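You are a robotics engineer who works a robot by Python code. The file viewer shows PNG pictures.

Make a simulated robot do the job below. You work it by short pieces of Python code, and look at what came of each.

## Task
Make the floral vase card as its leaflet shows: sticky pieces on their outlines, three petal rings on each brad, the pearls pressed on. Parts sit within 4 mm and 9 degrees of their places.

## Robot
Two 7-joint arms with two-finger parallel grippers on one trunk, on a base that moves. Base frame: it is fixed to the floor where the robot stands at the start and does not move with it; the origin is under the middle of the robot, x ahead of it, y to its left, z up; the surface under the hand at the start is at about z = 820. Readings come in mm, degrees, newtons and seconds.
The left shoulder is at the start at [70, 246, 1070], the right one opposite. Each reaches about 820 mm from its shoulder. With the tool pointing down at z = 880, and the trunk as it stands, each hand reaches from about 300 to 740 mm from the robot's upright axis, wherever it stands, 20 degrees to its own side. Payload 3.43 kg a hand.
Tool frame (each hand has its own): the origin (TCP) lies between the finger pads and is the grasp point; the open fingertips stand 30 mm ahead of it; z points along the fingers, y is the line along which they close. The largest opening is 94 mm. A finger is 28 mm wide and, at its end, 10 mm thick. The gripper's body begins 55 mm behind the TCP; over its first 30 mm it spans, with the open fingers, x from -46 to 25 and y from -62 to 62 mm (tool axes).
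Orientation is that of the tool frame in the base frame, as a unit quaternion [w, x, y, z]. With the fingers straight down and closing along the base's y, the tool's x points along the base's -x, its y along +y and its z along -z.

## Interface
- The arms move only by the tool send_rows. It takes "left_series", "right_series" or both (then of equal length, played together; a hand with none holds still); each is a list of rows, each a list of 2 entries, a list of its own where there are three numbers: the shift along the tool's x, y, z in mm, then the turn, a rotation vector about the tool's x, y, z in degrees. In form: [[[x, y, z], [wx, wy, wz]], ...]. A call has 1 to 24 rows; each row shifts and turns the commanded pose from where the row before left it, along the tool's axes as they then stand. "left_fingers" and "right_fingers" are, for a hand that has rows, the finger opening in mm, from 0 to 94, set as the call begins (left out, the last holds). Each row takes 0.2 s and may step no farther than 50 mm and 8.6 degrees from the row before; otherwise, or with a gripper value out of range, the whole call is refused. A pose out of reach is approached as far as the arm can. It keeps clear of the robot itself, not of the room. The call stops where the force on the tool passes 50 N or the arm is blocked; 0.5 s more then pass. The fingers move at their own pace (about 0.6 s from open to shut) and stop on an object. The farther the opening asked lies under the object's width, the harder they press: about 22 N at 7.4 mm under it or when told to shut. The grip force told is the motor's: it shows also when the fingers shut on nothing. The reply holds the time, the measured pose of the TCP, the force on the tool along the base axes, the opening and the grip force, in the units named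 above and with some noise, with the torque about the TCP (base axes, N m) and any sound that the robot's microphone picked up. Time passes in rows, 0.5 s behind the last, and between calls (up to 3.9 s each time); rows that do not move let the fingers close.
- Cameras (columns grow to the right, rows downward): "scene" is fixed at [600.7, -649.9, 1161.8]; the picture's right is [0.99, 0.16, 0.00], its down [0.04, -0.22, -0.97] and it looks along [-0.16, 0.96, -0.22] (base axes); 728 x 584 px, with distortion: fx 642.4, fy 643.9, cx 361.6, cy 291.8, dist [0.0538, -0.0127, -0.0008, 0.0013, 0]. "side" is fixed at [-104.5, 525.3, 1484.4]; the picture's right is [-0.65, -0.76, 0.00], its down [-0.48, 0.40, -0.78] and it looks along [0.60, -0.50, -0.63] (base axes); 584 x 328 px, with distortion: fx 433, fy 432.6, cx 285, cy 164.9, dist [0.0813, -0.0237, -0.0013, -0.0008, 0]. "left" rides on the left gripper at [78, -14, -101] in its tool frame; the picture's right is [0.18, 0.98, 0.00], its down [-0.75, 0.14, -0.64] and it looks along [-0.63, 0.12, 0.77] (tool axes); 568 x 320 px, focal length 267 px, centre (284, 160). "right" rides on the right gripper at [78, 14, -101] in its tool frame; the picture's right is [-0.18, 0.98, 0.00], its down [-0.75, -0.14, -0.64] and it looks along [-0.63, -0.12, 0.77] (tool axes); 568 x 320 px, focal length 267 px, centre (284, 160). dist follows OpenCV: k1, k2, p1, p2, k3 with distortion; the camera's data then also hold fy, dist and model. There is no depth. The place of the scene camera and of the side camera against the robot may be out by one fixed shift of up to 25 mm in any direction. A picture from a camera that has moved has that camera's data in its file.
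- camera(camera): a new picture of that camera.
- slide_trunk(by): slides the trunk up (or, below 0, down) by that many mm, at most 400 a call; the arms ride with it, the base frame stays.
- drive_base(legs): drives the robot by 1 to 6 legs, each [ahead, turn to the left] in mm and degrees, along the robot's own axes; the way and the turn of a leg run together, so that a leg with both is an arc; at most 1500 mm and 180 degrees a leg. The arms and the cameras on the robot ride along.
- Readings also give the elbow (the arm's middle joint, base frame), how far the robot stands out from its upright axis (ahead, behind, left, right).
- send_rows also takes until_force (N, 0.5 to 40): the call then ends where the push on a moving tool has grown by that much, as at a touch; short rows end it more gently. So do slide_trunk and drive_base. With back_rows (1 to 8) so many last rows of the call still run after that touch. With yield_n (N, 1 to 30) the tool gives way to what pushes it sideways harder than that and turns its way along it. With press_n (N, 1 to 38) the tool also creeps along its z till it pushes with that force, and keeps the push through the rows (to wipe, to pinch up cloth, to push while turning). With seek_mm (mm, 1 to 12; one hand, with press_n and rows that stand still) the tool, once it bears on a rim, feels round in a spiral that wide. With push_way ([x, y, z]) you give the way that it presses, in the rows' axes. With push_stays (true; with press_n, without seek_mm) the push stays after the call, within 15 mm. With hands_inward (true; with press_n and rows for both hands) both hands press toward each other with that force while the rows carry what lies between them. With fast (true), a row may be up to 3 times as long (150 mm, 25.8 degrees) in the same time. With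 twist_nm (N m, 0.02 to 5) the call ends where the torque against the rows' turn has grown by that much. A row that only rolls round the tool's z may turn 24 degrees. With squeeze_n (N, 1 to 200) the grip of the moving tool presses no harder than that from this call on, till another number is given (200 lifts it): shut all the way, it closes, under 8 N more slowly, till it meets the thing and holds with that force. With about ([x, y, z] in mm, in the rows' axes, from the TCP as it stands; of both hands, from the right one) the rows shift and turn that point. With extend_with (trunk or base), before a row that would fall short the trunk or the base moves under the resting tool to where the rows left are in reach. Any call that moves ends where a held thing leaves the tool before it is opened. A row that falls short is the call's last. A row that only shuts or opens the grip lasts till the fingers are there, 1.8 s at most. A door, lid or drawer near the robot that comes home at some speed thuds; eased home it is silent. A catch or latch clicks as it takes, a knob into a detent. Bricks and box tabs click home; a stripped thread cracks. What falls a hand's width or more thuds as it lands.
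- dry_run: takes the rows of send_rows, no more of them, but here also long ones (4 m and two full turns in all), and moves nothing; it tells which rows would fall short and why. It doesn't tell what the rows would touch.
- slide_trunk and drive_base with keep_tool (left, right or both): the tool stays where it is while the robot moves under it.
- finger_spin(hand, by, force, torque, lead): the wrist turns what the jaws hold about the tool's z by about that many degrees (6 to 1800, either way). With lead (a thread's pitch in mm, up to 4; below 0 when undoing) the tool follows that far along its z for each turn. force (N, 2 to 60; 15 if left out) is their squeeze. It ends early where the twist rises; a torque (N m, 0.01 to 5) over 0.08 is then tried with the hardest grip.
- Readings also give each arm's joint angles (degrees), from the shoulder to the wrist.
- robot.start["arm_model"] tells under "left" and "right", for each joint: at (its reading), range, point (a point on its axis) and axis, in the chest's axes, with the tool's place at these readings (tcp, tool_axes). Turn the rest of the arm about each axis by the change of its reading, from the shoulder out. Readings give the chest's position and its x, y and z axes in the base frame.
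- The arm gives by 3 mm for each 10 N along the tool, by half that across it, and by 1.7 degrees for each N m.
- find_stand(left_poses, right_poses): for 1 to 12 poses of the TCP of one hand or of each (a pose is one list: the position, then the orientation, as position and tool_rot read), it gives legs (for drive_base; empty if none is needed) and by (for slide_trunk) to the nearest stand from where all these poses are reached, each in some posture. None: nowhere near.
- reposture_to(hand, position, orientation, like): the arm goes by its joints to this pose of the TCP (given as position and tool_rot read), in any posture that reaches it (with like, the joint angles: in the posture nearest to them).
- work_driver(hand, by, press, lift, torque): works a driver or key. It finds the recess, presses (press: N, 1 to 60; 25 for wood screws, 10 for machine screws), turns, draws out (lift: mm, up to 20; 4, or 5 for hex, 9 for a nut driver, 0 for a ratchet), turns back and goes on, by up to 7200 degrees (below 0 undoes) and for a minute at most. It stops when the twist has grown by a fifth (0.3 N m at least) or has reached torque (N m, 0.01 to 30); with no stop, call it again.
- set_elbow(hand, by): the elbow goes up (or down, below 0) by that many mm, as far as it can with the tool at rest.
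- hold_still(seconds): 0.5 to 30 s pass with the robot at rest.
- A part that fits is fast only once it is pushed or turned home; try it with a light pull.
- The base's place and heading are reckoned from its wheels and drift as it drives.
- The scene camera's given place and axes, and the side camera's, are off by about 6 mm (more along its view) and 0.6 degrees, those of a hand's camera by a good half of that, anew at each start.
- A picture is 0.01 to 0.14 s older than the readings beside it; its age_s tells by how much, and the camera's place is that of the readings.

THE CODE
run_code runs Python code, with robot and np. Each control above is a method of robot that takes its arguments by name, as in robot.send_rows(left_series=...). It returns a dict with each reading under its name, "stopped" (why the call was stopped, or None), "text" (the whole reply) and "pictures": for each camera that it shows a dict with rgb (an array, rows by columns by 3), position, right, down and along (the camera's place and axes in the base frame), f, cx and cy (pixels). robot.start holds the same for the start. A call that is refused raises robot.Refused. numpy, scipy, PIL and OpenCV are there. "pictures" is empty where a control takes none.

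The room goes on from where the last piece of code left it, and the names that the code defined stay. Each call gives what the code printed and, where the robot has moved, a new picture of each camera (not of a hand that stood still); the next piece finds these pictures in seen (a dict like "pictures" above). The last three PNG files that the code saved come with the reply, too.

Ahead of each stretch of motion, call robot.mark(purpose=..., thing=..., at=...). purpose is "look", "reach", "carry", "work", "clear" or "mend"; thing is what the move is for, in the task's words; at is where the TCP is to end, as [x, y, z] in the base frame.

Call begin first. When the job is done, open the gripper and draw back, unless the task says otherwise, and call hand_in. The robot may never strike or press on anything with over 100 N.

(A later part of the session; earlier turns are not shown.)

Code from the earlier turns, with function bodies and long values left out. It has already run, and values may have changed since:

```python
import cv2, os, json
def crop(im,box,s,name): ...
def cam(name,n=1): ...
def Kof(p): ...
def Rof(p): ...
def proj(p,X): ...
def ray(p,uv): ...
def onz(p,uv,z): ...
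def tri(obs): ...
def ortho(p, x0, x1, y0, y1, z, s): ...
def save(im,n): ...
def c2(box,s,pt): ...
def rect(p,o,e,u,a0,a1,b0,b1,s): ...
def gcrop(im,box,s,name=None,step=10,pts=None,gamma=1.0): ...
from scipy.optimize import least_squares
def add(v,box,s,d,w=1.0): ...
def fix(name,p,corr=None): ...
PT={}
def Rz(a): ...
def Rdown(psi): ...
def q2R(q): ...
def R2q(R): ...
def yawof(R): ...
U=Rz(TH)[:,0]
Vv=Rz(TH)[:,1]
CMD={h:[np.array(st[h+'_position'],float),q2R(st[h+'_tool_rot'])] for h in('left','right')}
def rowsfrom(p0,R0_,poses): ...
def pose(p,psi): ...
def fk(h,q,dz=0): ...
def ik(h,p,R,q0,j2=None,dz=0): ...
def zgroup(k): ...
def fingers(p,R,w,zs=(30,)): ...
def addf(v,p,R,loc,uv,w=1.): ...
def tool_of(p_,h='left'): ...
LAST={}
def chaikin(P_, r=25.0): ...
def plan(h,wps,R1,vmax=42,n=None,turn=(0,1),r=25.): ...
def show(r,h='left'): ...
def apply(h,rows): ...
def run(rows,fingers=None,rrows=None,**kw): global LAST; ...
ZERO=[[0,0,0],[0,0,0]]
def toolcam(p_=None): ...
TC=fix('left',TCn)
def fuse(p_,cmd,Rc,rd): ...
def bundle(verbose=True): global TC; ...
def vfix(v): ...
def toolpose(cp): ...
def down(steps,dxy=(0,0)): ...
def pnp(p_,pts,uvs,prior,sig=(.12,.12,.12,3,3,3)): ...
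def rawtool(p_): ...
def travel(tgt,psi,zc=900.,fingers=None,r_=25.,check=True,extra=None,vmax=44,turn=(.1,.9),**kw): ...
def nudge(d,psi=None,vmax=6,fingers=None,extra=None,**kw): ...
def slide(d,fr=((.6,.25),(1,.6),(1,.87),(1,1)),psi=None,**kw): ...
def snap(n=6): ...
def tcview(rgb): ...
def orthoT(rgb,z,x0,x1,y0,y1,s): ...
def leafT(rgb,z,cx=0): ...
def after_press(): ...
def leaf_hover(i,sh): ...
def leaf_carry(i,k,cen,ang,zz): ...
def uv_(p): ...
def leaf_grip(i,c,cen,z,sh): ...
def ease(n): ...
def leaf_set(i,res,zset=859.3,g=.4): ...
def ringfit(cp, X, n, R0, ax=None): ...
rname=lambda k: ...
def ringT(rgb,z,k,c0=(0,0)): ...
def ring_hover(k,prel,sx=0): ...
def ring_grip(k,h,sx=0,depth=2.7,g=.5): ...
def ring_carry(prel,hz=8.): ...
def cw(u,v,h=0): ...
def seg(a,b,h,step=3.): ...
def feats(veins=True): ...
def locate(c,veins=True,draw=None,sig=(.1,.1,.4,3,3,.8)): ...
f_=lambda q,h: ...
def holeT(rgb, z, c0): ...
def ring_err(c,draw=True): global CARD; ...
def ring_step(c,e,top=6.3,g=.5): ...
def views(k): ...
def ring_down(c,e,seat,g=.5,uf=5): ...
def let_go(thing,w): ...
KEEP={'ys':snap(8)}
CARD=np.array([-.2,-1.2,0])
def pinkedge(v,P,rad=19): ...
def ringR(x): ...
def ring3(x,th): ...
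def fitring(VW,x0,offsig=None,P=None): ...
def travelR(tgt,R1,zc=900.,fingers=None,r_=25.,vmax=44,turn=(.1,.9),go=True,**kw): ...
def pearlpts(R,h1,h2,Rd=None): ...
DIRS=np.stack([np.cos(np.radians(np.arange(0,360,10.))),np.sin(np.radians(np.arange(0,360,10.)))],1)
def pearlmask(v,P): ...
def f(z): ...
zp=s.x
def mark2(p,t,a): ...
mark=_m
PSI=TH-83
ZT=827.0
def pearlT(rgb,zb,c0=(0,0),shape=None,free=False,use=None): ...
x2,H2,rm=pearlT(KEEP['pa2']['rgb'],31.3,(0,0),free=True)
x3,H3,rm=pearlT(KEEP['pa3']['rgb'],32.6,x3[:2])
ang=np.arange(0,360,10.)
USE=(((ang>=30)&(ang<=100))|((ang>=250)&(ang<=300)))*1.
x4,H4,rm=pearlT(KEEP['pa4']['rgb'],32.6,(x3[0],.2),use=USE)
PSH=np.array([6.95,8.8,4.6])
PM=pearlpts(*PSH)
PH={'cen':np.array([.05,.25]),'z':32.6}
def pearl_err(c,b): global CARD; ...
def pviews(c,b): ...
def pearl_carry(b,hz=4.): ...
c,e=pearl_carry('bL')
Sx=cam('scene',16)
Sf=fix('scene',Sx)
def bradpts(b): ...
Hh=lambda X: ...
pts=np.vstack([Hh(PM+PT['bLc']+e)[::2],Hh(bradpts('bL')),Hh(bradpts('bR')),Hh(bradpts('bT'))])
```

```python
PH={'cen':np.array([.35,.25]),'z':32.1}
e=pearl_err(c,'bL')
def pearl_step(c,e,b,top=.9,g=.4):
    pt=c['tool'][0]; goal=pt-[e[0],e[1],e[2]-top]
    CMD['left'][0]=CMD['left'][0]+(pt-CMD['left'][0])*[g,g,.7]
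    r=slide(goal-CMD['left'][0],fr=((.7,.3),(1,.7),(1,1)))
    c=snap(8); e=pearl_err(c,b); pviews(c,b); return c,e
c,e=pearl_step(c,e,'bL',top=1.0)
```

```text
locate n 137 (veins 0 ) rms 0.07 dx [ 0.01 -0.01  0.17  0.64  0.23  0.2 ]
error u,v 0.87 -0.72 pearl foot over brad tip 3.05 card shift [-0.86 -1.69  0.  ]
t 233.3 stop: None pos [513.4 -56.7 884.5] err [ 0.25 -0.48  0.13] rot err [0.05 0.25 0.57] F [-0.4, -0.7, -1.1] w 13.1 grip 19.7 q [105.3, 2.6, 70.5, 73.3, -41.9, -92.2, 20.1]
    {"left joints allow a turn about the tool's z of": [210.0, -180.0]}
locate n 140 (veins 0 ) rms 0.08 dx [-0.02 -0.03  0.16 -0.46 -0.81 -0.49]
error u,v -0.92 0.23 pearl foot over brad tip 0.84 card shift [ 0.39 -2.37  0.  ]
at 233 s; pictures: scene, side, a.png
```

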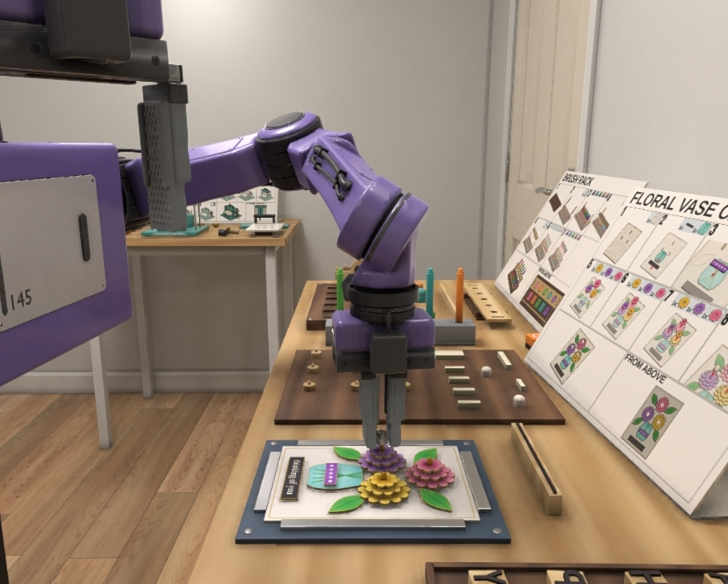

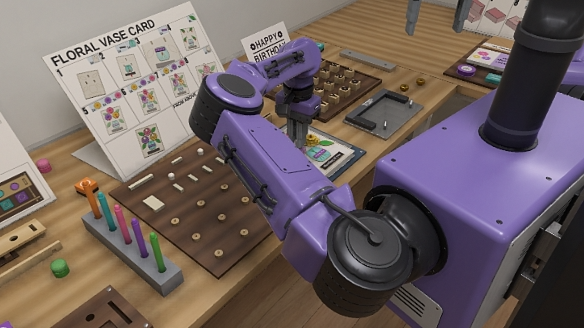

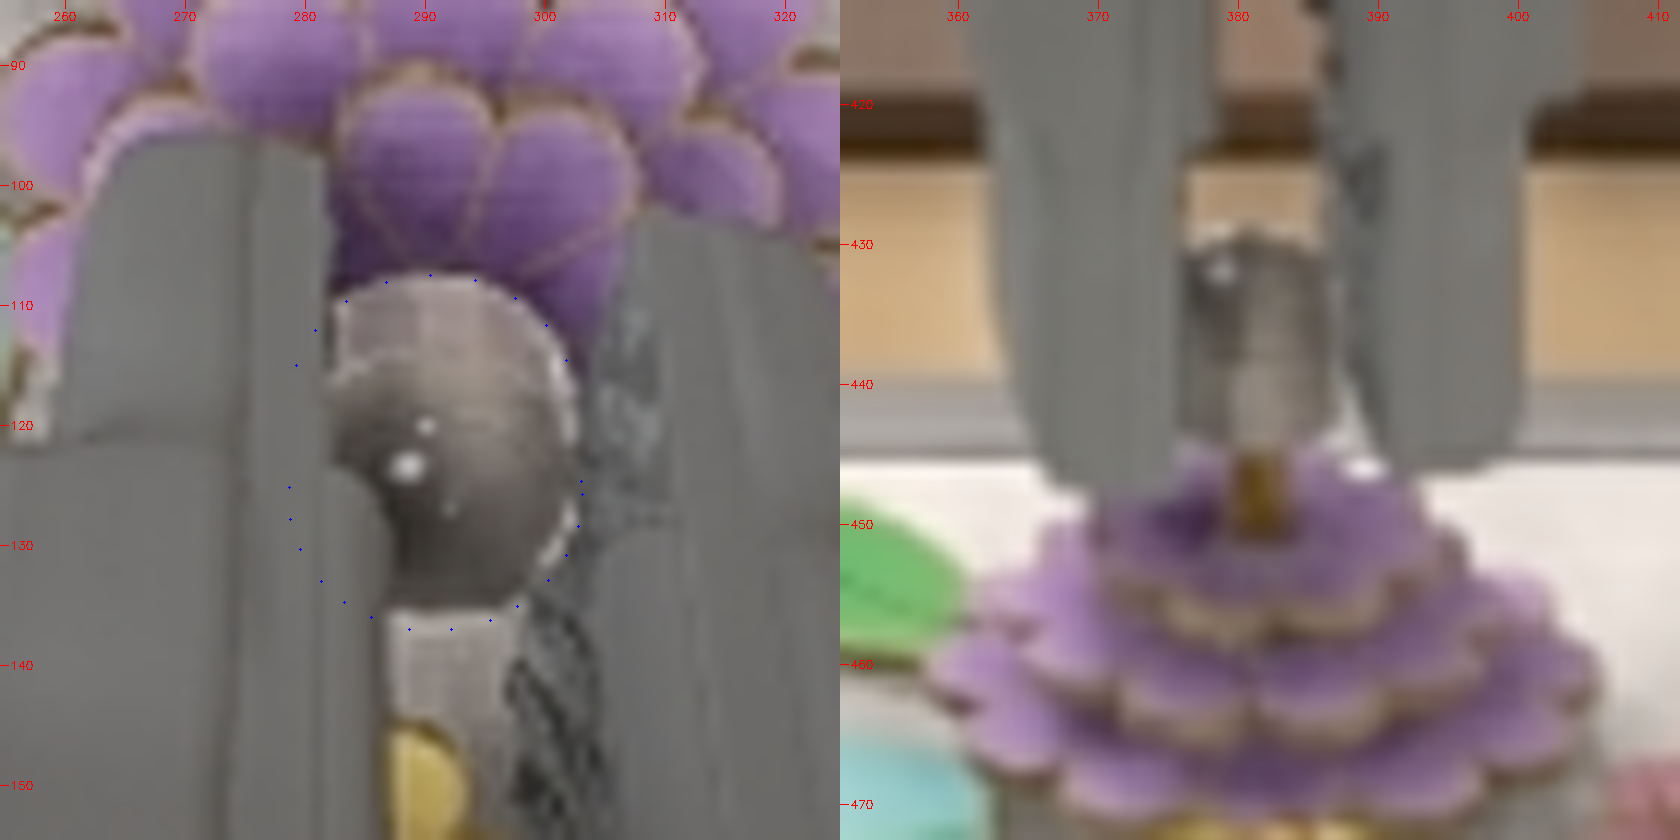

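```python
mark('work','pearl',CMD['left'][0]+[.6,0,-9])
r=run(down([0,.6,.7,.9,1.2,1.6,1.6,1.4,1.2],(.62,0)),until_force=4)
print({k:v for k,v in r.items() if 'sound' in k or 'heard' in k})
c=snap(8); e=pearl_err(c,'bL'); Sx=pviews(c,'bL')
```

```text
t 235.4 stop: None pos [513.  -56.8 876.1] err [-0.77 -0.58  0.93] rot err [0.14 0.18 0.57] F [0.6, 0.7, 0.9] w 13.1 grip 19.8 q [104.6, 2.3, 69.8, 73.0, -42.7, -91.2, 19.6]
    {"left joints allow a turn about the tool's z of": [210.0, -180.0]}
{}
locate n 138 (veins 0 ) rms 0.08 dx [ 0.01 -0.03  0.19  0.87  0.84  0.18]
error u,v -0.13 -0.27 pearl foot over brad tip -7.54 card shift [-1.27 -1.7   0.  ]
at 235 s; pictures: scene, left, side, a.png
```

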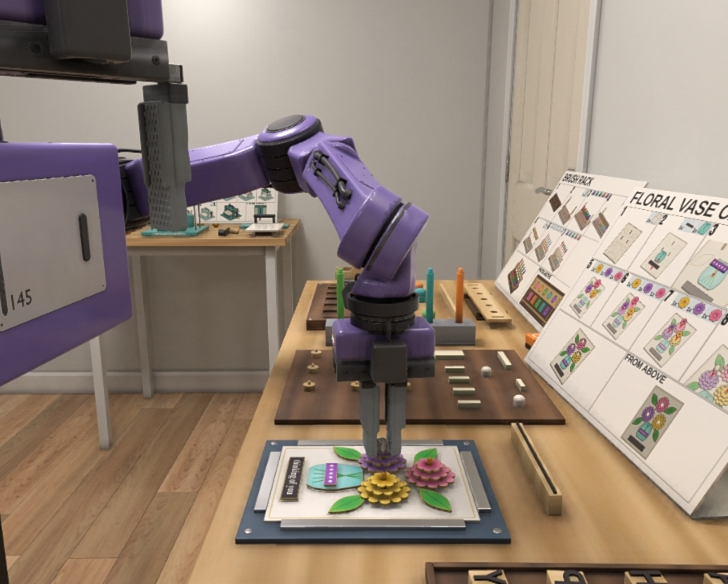

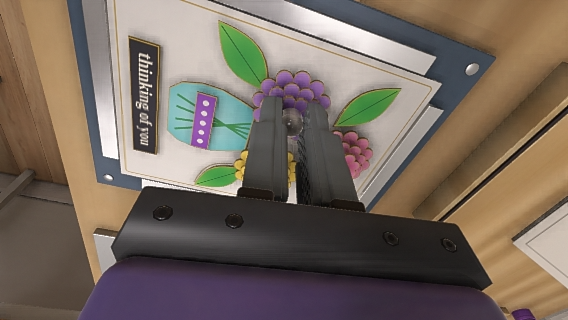

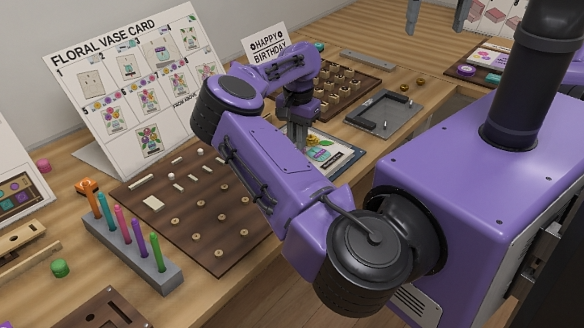

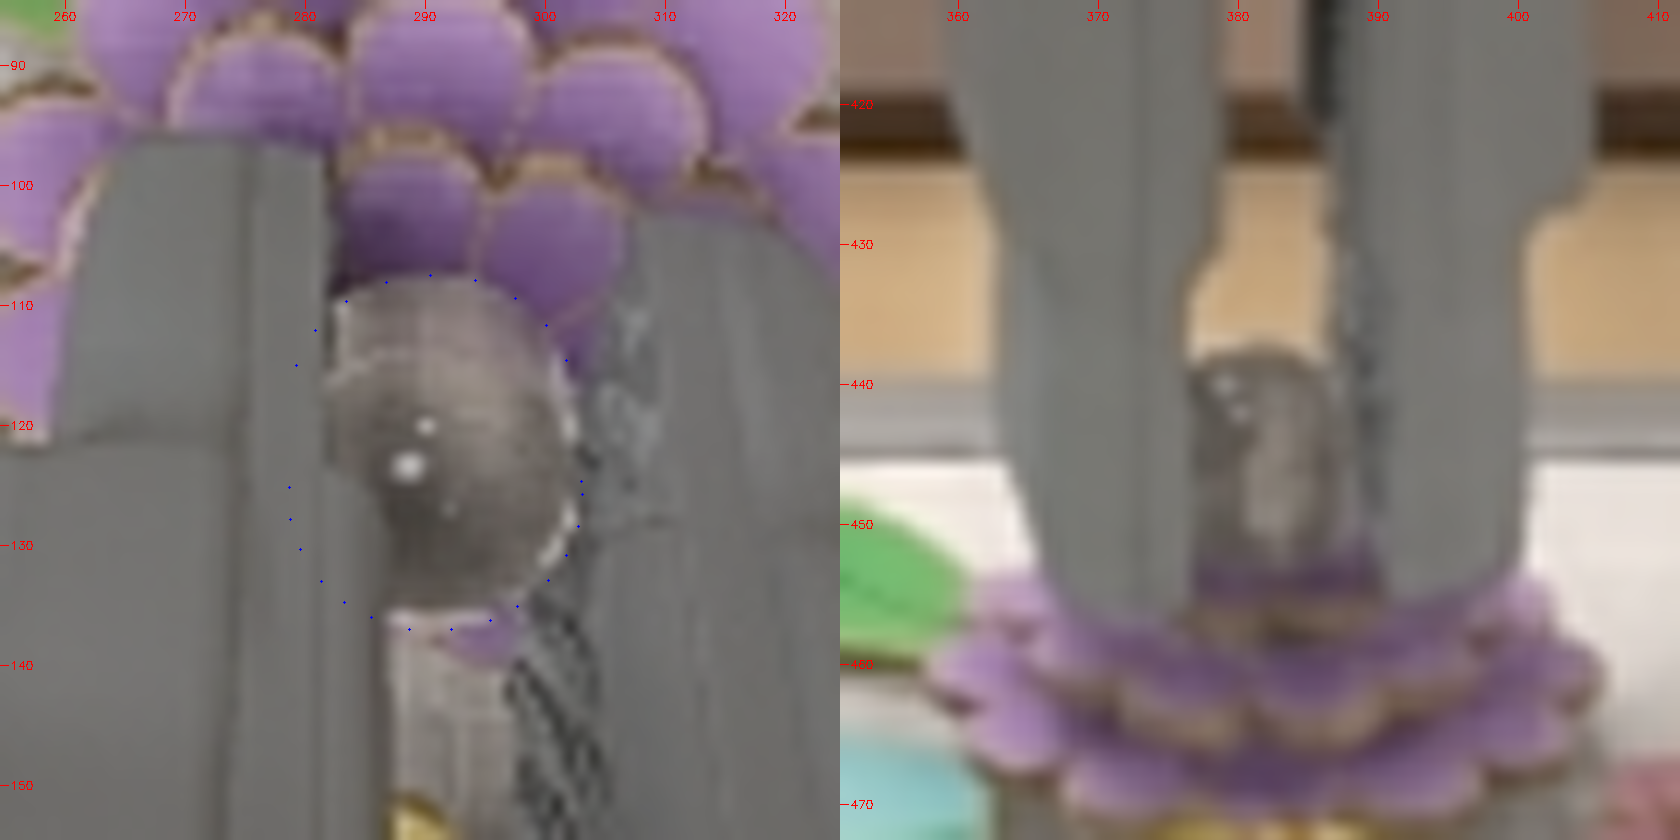

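```python
r=run([ZERO]*7,press_n=18)
print(r['text'][-900:])
c=snap(8); e=pearl_err(c,'bL'); Sx=pviews(c,'bL')
```

```text
t 237.0 stop: None pos [513.4 -57.9 874.8] err [-0.37 -1.68 -0.37] rot err [-0.14 -0.18  0.57] F [1.4, 0.9, 18.2] w 13.1 grip 19.1 q [104.4, 2.2, 69.5, 72.9, -43.0, -90.6, 19.4]
    {'left_mean force': [0.99, 1.14, 14.57], 'right_mean force': [0.13, -0.06, 0.09], "left joints allow a turn about the tool's z of": [210.0, -180.0], 'heard': 'snap'}
eft_force: [1.4, 0.9, 18.2]
left_mean force: [0.99, 1.14, 14.57]
left_torque: [0.04, 0.0, 0.05]
left_gripper_width: 13.1
left_finger_force: 19.1
left_joint angles: [104.4, 2.2, 69.5, 72.9, -43.0, -90.6, 19.4]
left_elbow: [353.4, 232.4, 1131.0]
right_position: [379.4, -327.8, 1131.9]
right_tool_rot: [0.003, 0.3, 0.954, 0.0]
right_force: [-0.5, 0.8, -0.5]
right_mean force: [0.13, -0.06, 0.09]
right_torque: [0.03, -0.02, -0.01]
right_gripper_width: 94.0
right_finger_force: 0.1
right_joint angles: [163.6, 67.8, 50.0, 110.7, 68.0, 141.4, -160.6]
right_elbow: [125.2, -505.0, 1189.4]
left joints allow a turn about the tool's z of: [210.0, -180.0]
trunk travel left (down, up): [-653.0, 187.0]
robot x, y, heading: [-1.3, 1.6, -0.0]
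stands out: [568.0, 272.0, 311.0, 581.0]
chest position: [-0.8, -0.3, 1071.8]
chest axes: [[1.0, 0.0, 0.0016], [0.0, 1.0, -0.0003], [-0.0016, 0.0003, 1.0]]
heard: snap
locate n 137 (veins 0 ) rms 0.09 dx [-0.02 -0.07  0.2   0.1  -0.05  0.05]
error u,v -0.08 -0.27 pearl foot over brad tip -8.97 card shift [-0.75 -2.01  0.  ]
at 237 s; pictures: scene, side, a.png
```

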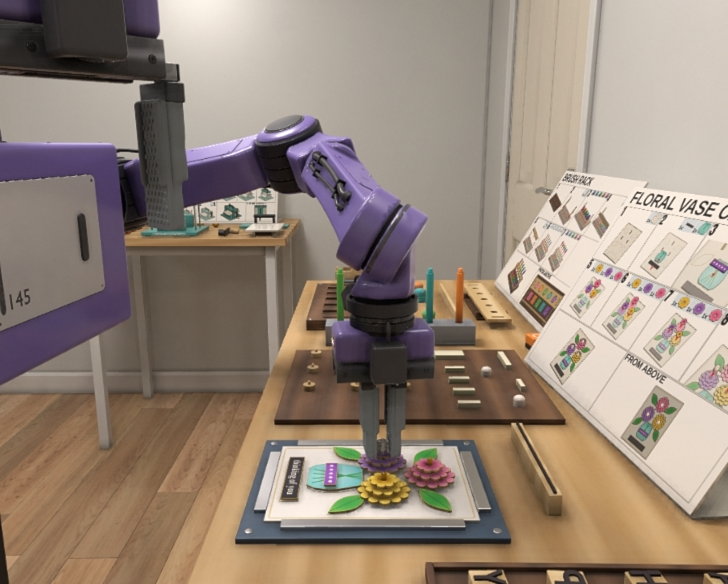

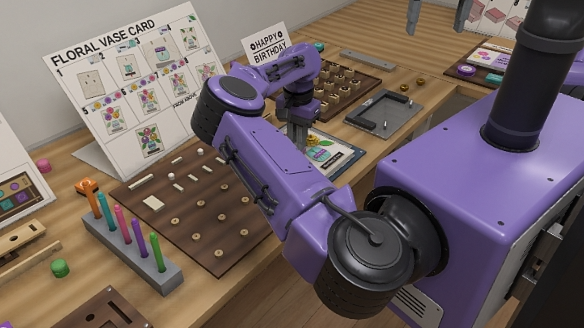

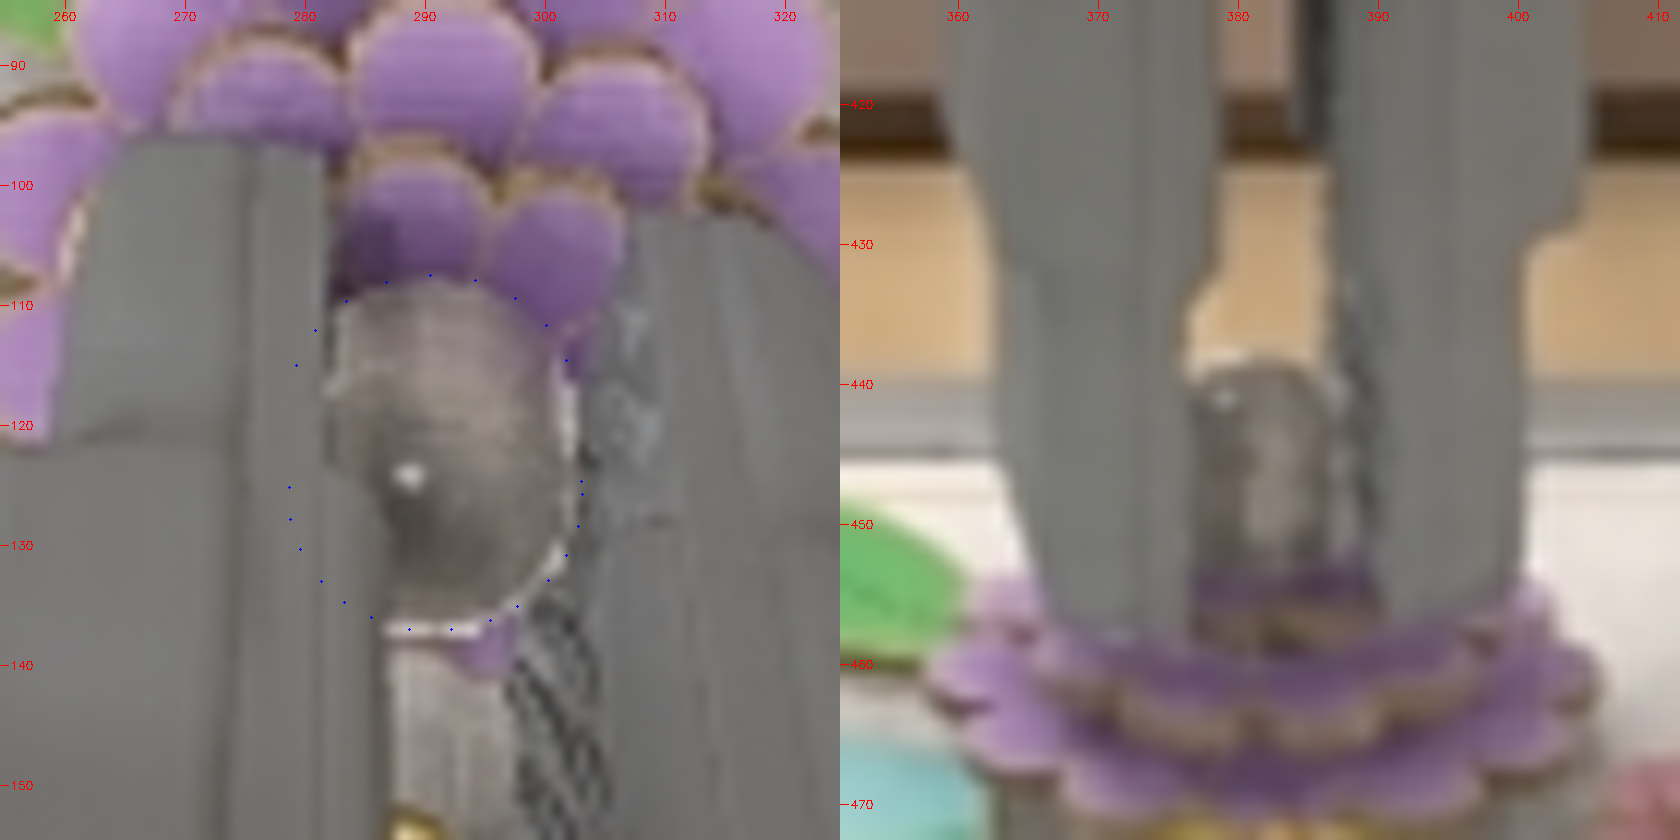

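```python
p=np.array(LAST['left_position']); CMD['left'][0][2]=p[2]-7.5
mark('clear','pearl',p+[0,0,1])
r=run(down([-3.5,-2.7]))
c=snap(8); e=pearl_err(c,'bL')
if r['left_force'][2]<5:
    r=run([ZERO],fingers=23)
    c=snap(8); e=pearl_err(c,'bL')
Sx=pviews(c,'bL')
```

```text
t 237.6 stop: None pos [513.5 -57.9 874.9] err [-0.27 -1.68  1.4 ] rot err [-0.07 -0.09  0.41] F [1.5, 0.5, 6.4] w 13.0 grip 20.2 q [104.8, 2.2, 69.4, 73.1, -42.7, -90.5, 19.4]
    {"left joints allow a turn about the tool's z of": [210.0, -180.0]}
locate n 135 (veins 0 ) rms 0.08 dx [-0.05 -0.07  0.21 -0.41  0.28  0.11]
error u,v -0.12 -0.27 pearl foot over brad tip -8.98 card shift [-0.5  -1.64  0.  ]
at 238 s; pictures: scene, side, a.png
```

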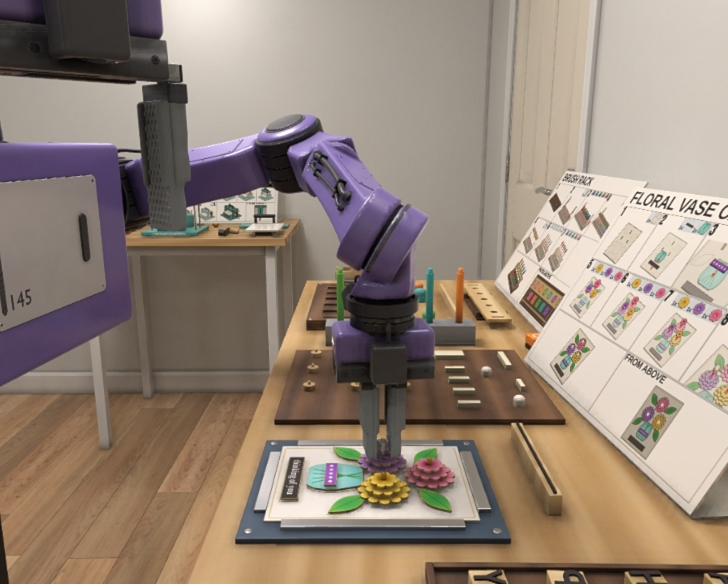

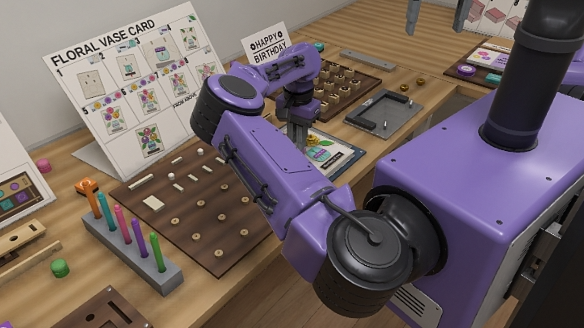

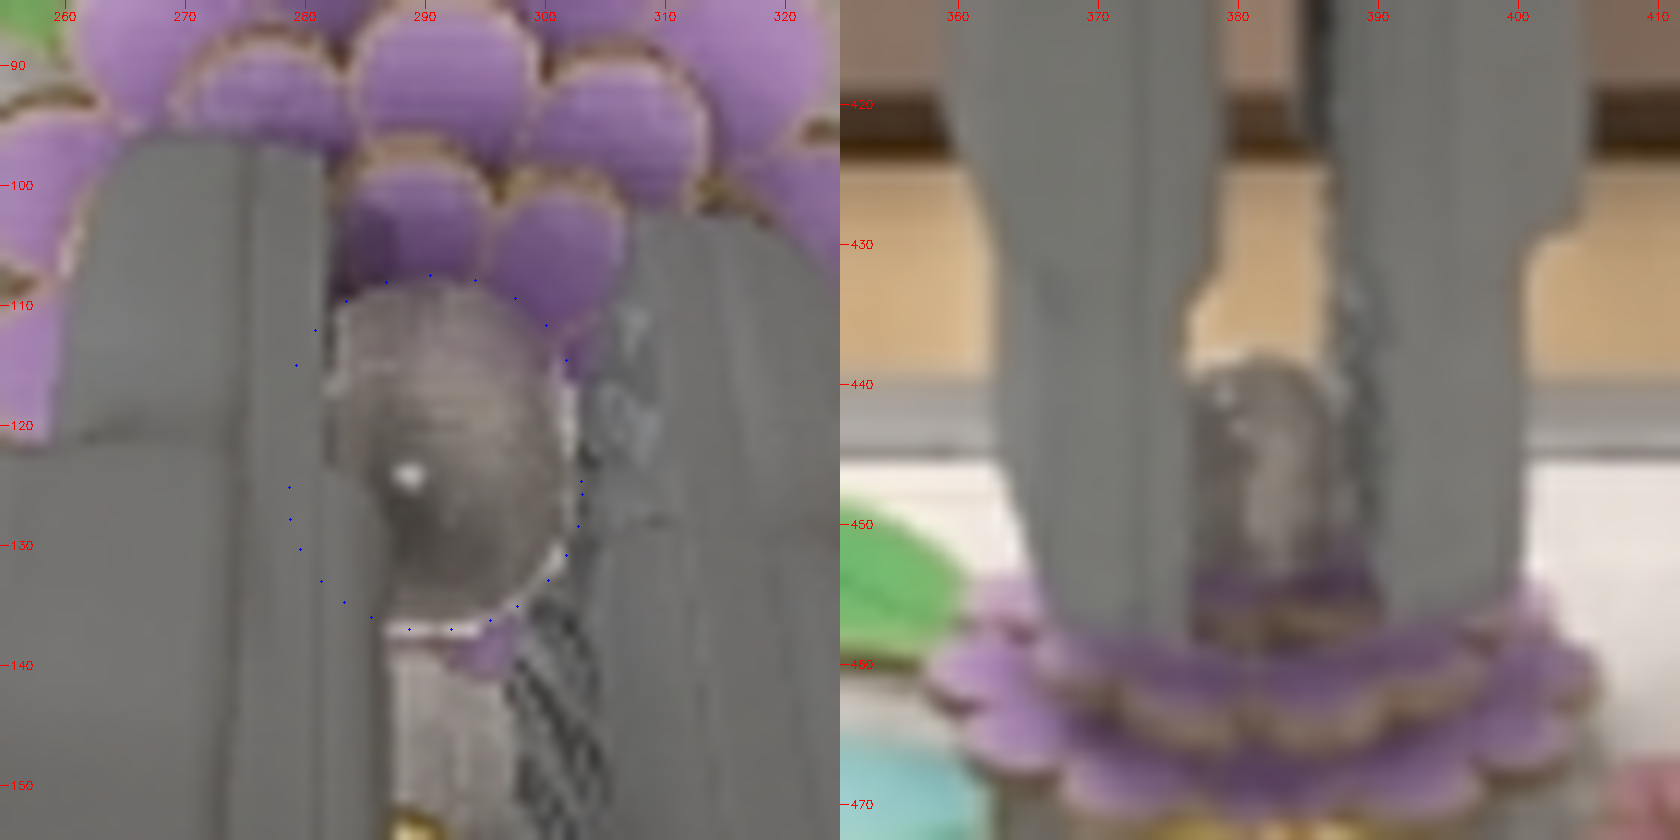

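```python
CMD['left'][0][2]=874.9-3.3
r=run(down([-4.5]),fingers=23)
c=snap(8); e=pearl_err(c,'bL'); Sx=pviews(c,'bL')
# the other pearls, and the rests near them, from the stored hand pictures at the corrected tray height
for n,vs in (('B',['pis','pis2','pa','pa2','pa3']),('C',['pis','pis2'])):
    for k in vs:
        v=KEEP[k]; S_=(pearlmask(v,PT['p'+n]+[0,0,6])@DIRS.T).max(0); M=pearlpts(6.8,8.3,4.6)
        s=least_squares(lambda z:(proj(v,M+np.r_[z,826.6])@DIRS.T).max(0)-S_,PT['p'+n][:2],loss='soft_l1',f_scale=.4); print(n,k,s.x)
v=KEEP['pis2']; o=ortho(v,560,700,90,260,833,5); save(o,'b.png')
```

```text
t 238.7 stop: None pos [512.1 -56.7 878.3] err [-1.67 -0.48  2.2 ] rot err [-0.16  0.55  0.41] F [-1.5, 0.3, 0.3] w 23.2 grip 0.0 q [105.0, 2.1, 69.5, 72.9, -41.8, -91.0, 19.3]
    {"left joints allow a turn about the tool's z of": [210.0, -180.0]}
locate n 129 (veins 0 ) rms 0.08 dx [-0.04 -0.05  0.29 -0.43 -0.11  1.4 ]
error u,v -1.18 -0.6 pearl foot over brad tip -6.49 card shift [-0.62 -1.01  0.  ]
B pis [663.3 127.2]
B pis2 [662.26 127.49]
B pa [664.13 127.22]
B pa2 [664.28 125.75]
B pa3 [662.76 126.35]
C pis [625.37 226.83]
C pis2 [624.65 226.87]
at 239 s; pictures: scene, left, side, a.png, b.png
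```

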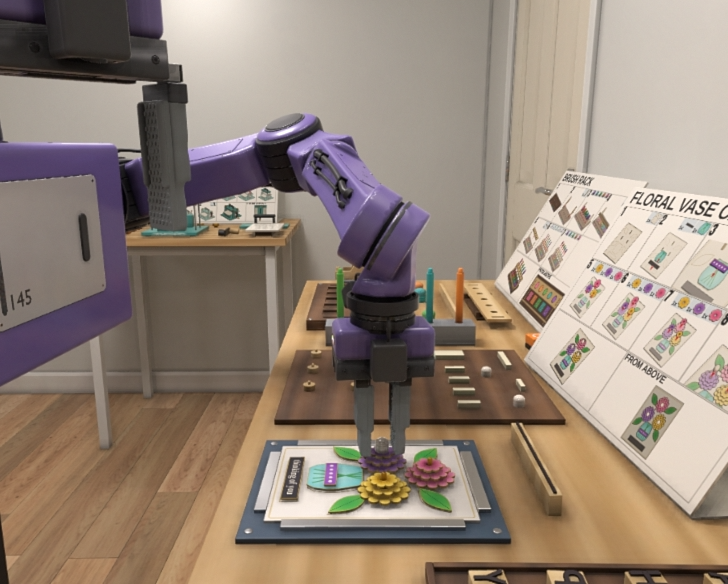

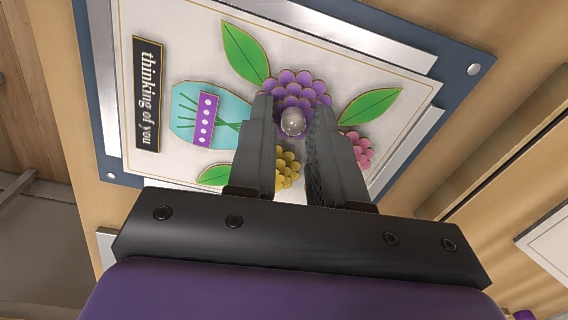

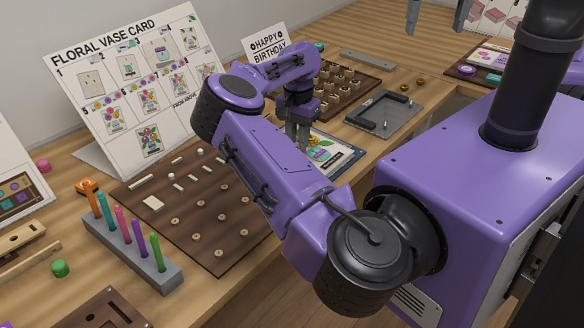

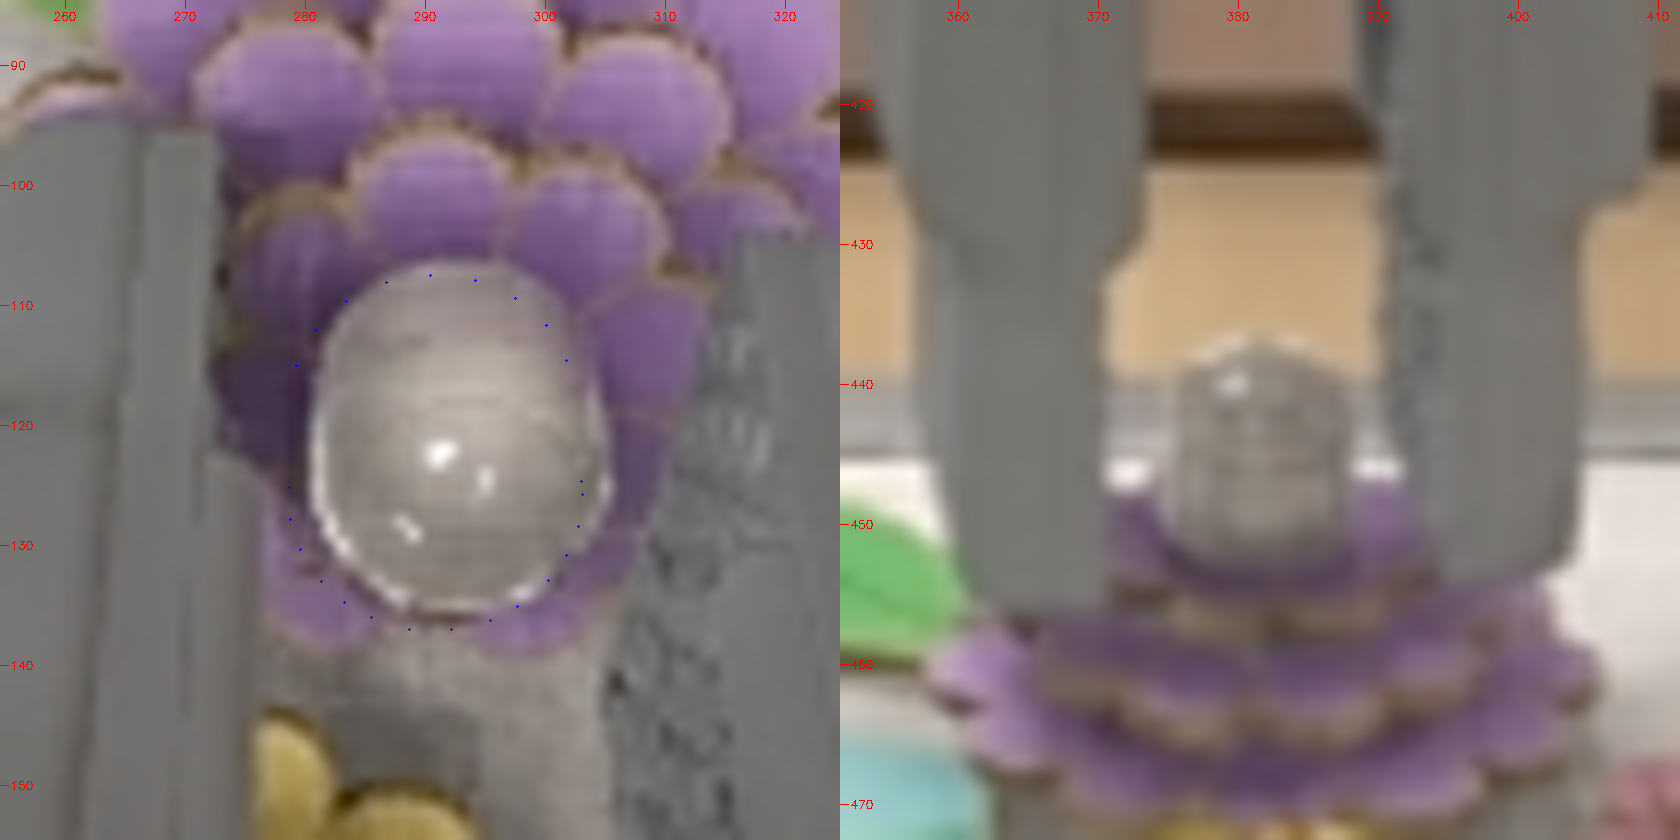

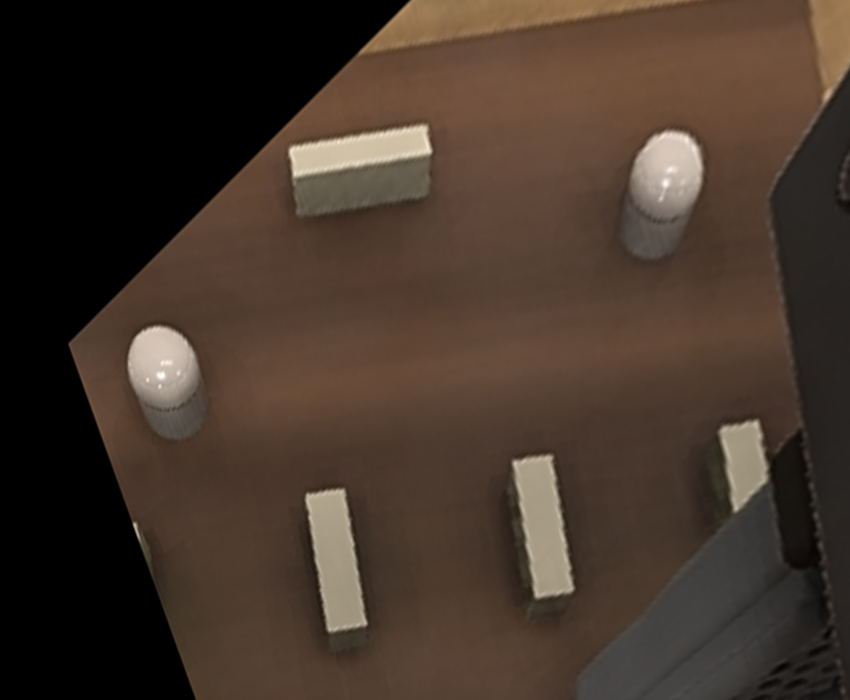

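```python
PT['pB']=np.array([663.4,126.9,ZT]); PT['pC']=np.array([625.0,226.9,ZT])
CMD['left'][0]=np.array([513.2,-56.5,877.3])
def pearl_reach(n,fingers=None):
    tgt=PT['p'+n].copy(); tgt[2]=861.0; mark('reach','pearl',tgt)
    r=travel(tgt,PSI,zc=910,fingers=fingers)
    c=snap(10); pt,Rt=c['tool']; zb=pt[2]-ZT-.5; q=Rt.T@(PT['p'+n]-pt)
    x,H,rm=pearlT(c['rgb'],zb,q[:2]); print('predicted',q,'seen',x[:2],'zb',zb,rm)
    gcrop(c['rgb'],(255,85,325,155),12,'a.png',gamma=.7,pts=H); return c,x[:2],zb
hB=pearl_reach('B')
```

```text
t 241.3 stop: None pos [663.6 127.  860.4] err [ 0.2  0.1 -0.6] rot err [0.05 0.25 0.41] F [-0.4, 0.0, -0.7] w 23.2 grip 0.0 q [94.9, 9.3, 71.3, 40.6, -42.6, -99.1, -13.5]
    {"left joints allow a turn about the tool's z of": [160.0, -200.0]}
predicted [-0.48  0.   33.38] seen [-0.51 -0.07] zb 32.885178818862414 0.1499410818607147
at 241 s; pictures: scene, left, side, a.png
```

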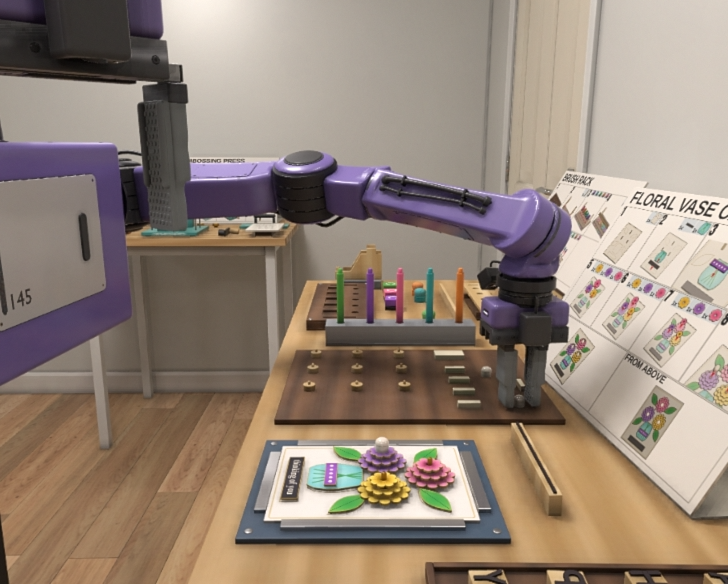

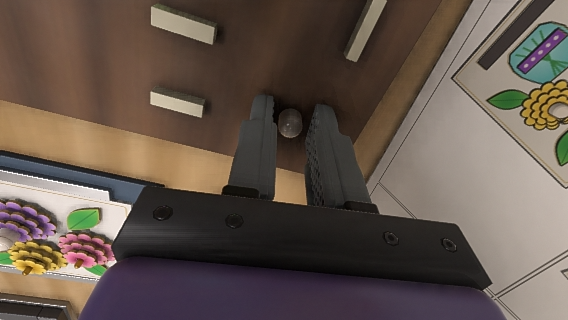

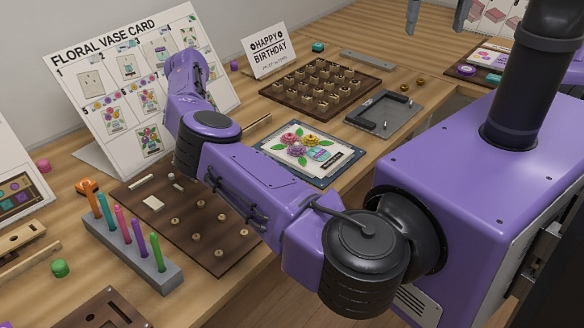

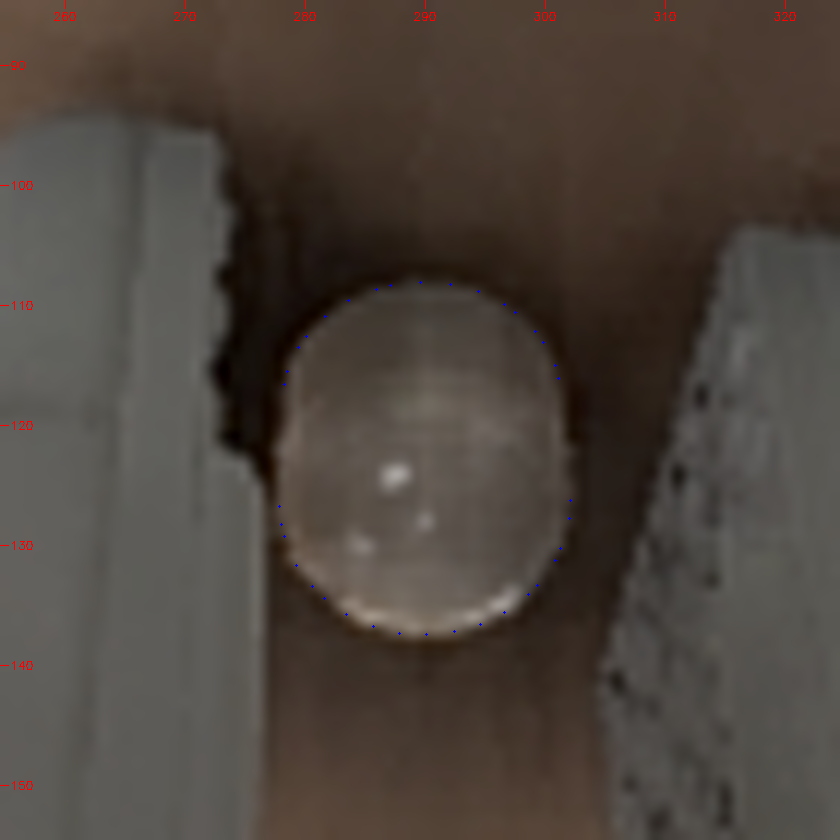

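```python
def pearl_grip(h,zb):
    r=run([ZERO],fingers=5)
    c=snap(10); x0_,_,_=pearlT(h[0]['rgb'],zb,h[1]); x,H,rm=pearlT(c['rgb'],zb,(x0_[0],.2),use=USE); print('before',x0_[:2],'held',x[:2],rm)
    PH.update(cen=np.array([x[0] if abs(x[0]-x0_[0])<.8 else x0_[0],np.clip(x[1],.1,.35)]),z=zb); gcrop(c['rgb'],(255,85,325,155),12,'b.png',gamma=.6,pts=H)
    return 12<r['left_gripper_width']<14.5 and r['left_finger_force']>12
if pearl_grip(hB,32.5): c,e=pearl_carry('bT',hz=4.)
```

```text
t 241.9 stop: None pos [663.8 127.  860.2] err [ 0.4  0.1 -0.8] rot err [0.05 0.25 0.41] F [-0.2, -0.3, -1.1] w 13.1 grip 19.0 q [94.9, 9.3, 71.2, 40.5, -42.6, -99.1, -13.5]
    {'left_mean force': [0.11, 0.42, -0.03], 'right_mean force': [-0.11, -0.34, 0.18], "left joints allow a turn about the tool's z of": [160.0, -200.0]}
before [-0.29 -0.11] held [-0.38 -0.31] 0.09119786364486486
t 244.3 stop: None pos [562.7 -77.1 887.4] err [-0.51 -1.72 -0.38] rot err [0.05 0.25 0.41] F [0.3, 0.2, 0.9] w 13.1 grip 18.5 q [101.1, -7.6, 70.7, 50.8, -38.1, -97.9, 11.6]
    {"left joints allow a turn about the tool's z of": [200.0, -180.0]}
locate n 95 (veins 0 ) rms 0.05 dx [-0.02 -0.02  0.23 -0.14 -0.71 -0.5 ]
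error u,v -1.02 0.16 pearl foot over brad tip 2.91 card shift [-0.09 -2.25  0.  ]
at 244 s; pictures: scene, left, side, b.png, a.png
```

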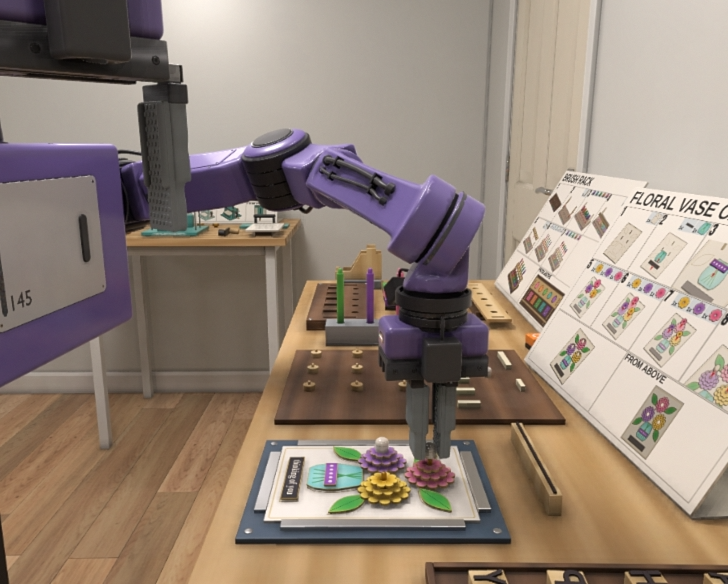

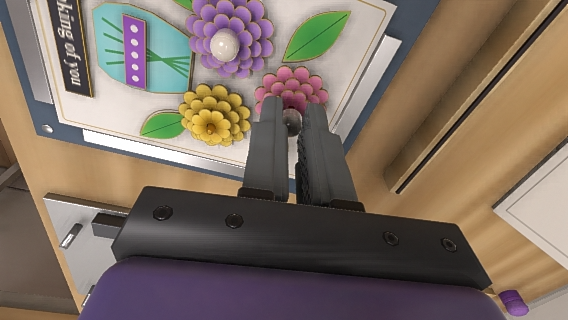

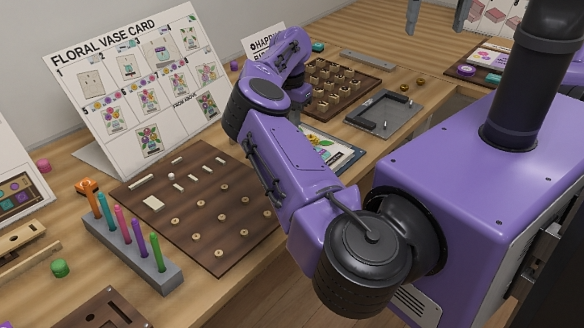

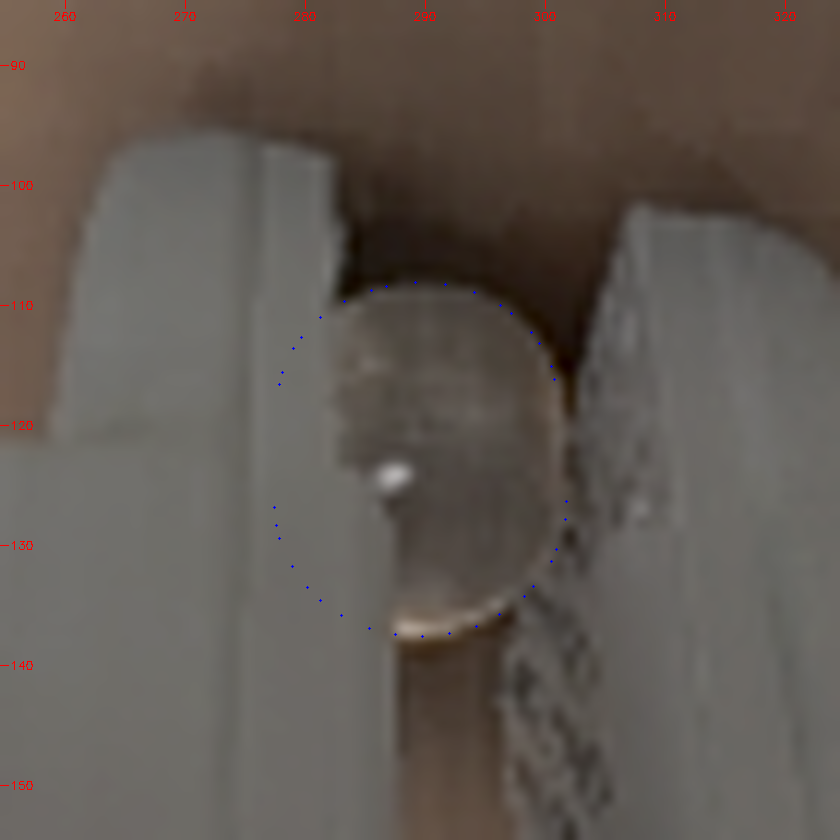

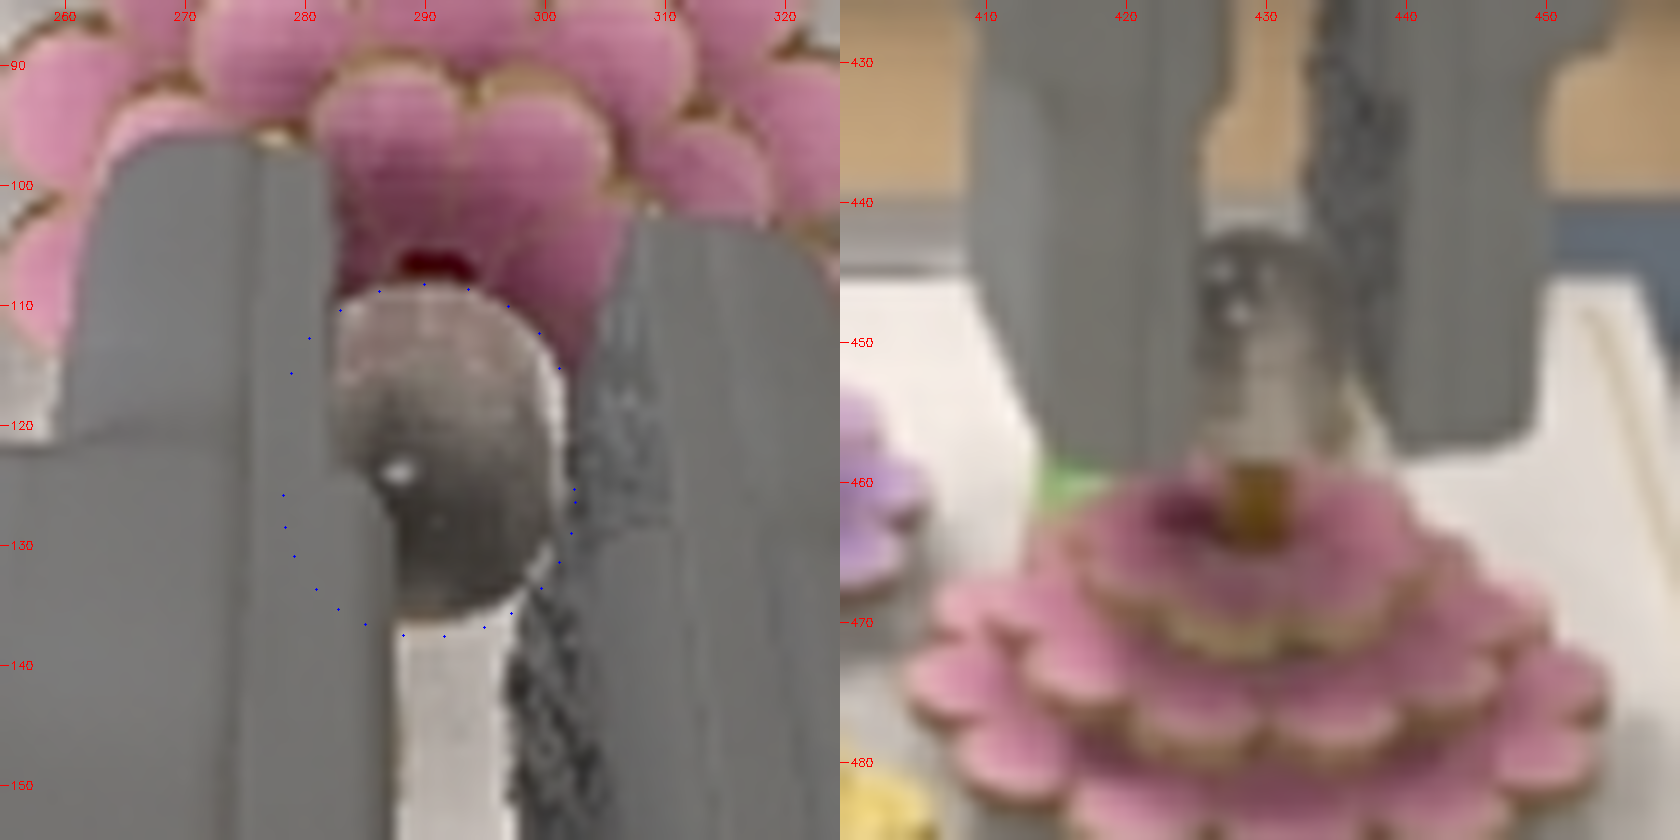

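```python
PH['cen'][1]=-.15
e=pearl_err(c,'bT')
def overlay(b,e):
    Sx=cam('scene',16); Sf=fix('scene',Sx); o=np.array([-.5,.2])
    Hh=lambda X: cv2.convexHull((proj(Sf,X+np.array([-.13,-1.68,0]))+o).astype(np.float32))[:,0]
    pts=np.vstack([Hh(PM+PT[b+'c']+e)[::2],Hh(PM+PT['bLc']-[0,0,8.1])[::2],Hh(bradpts('bR')),Hh(bradpts(b))])
    gcrop(Sx['rgb'],(360,425,445,495),16,'a.png',gamma=.7,pts=pts,step=5)
overlay('bT',e)
```

```text
locate n 95 (veins 0 ) rms 0.05 dx [-0.01 -0.03  0.23 -0.12 -0.44 -0.28]
error u,v -1.27 0.14 pearl foot over brad tip 2.92 card shift [-0.08 -2.26  0.  ]
at 244 s; pictures: a.png
```

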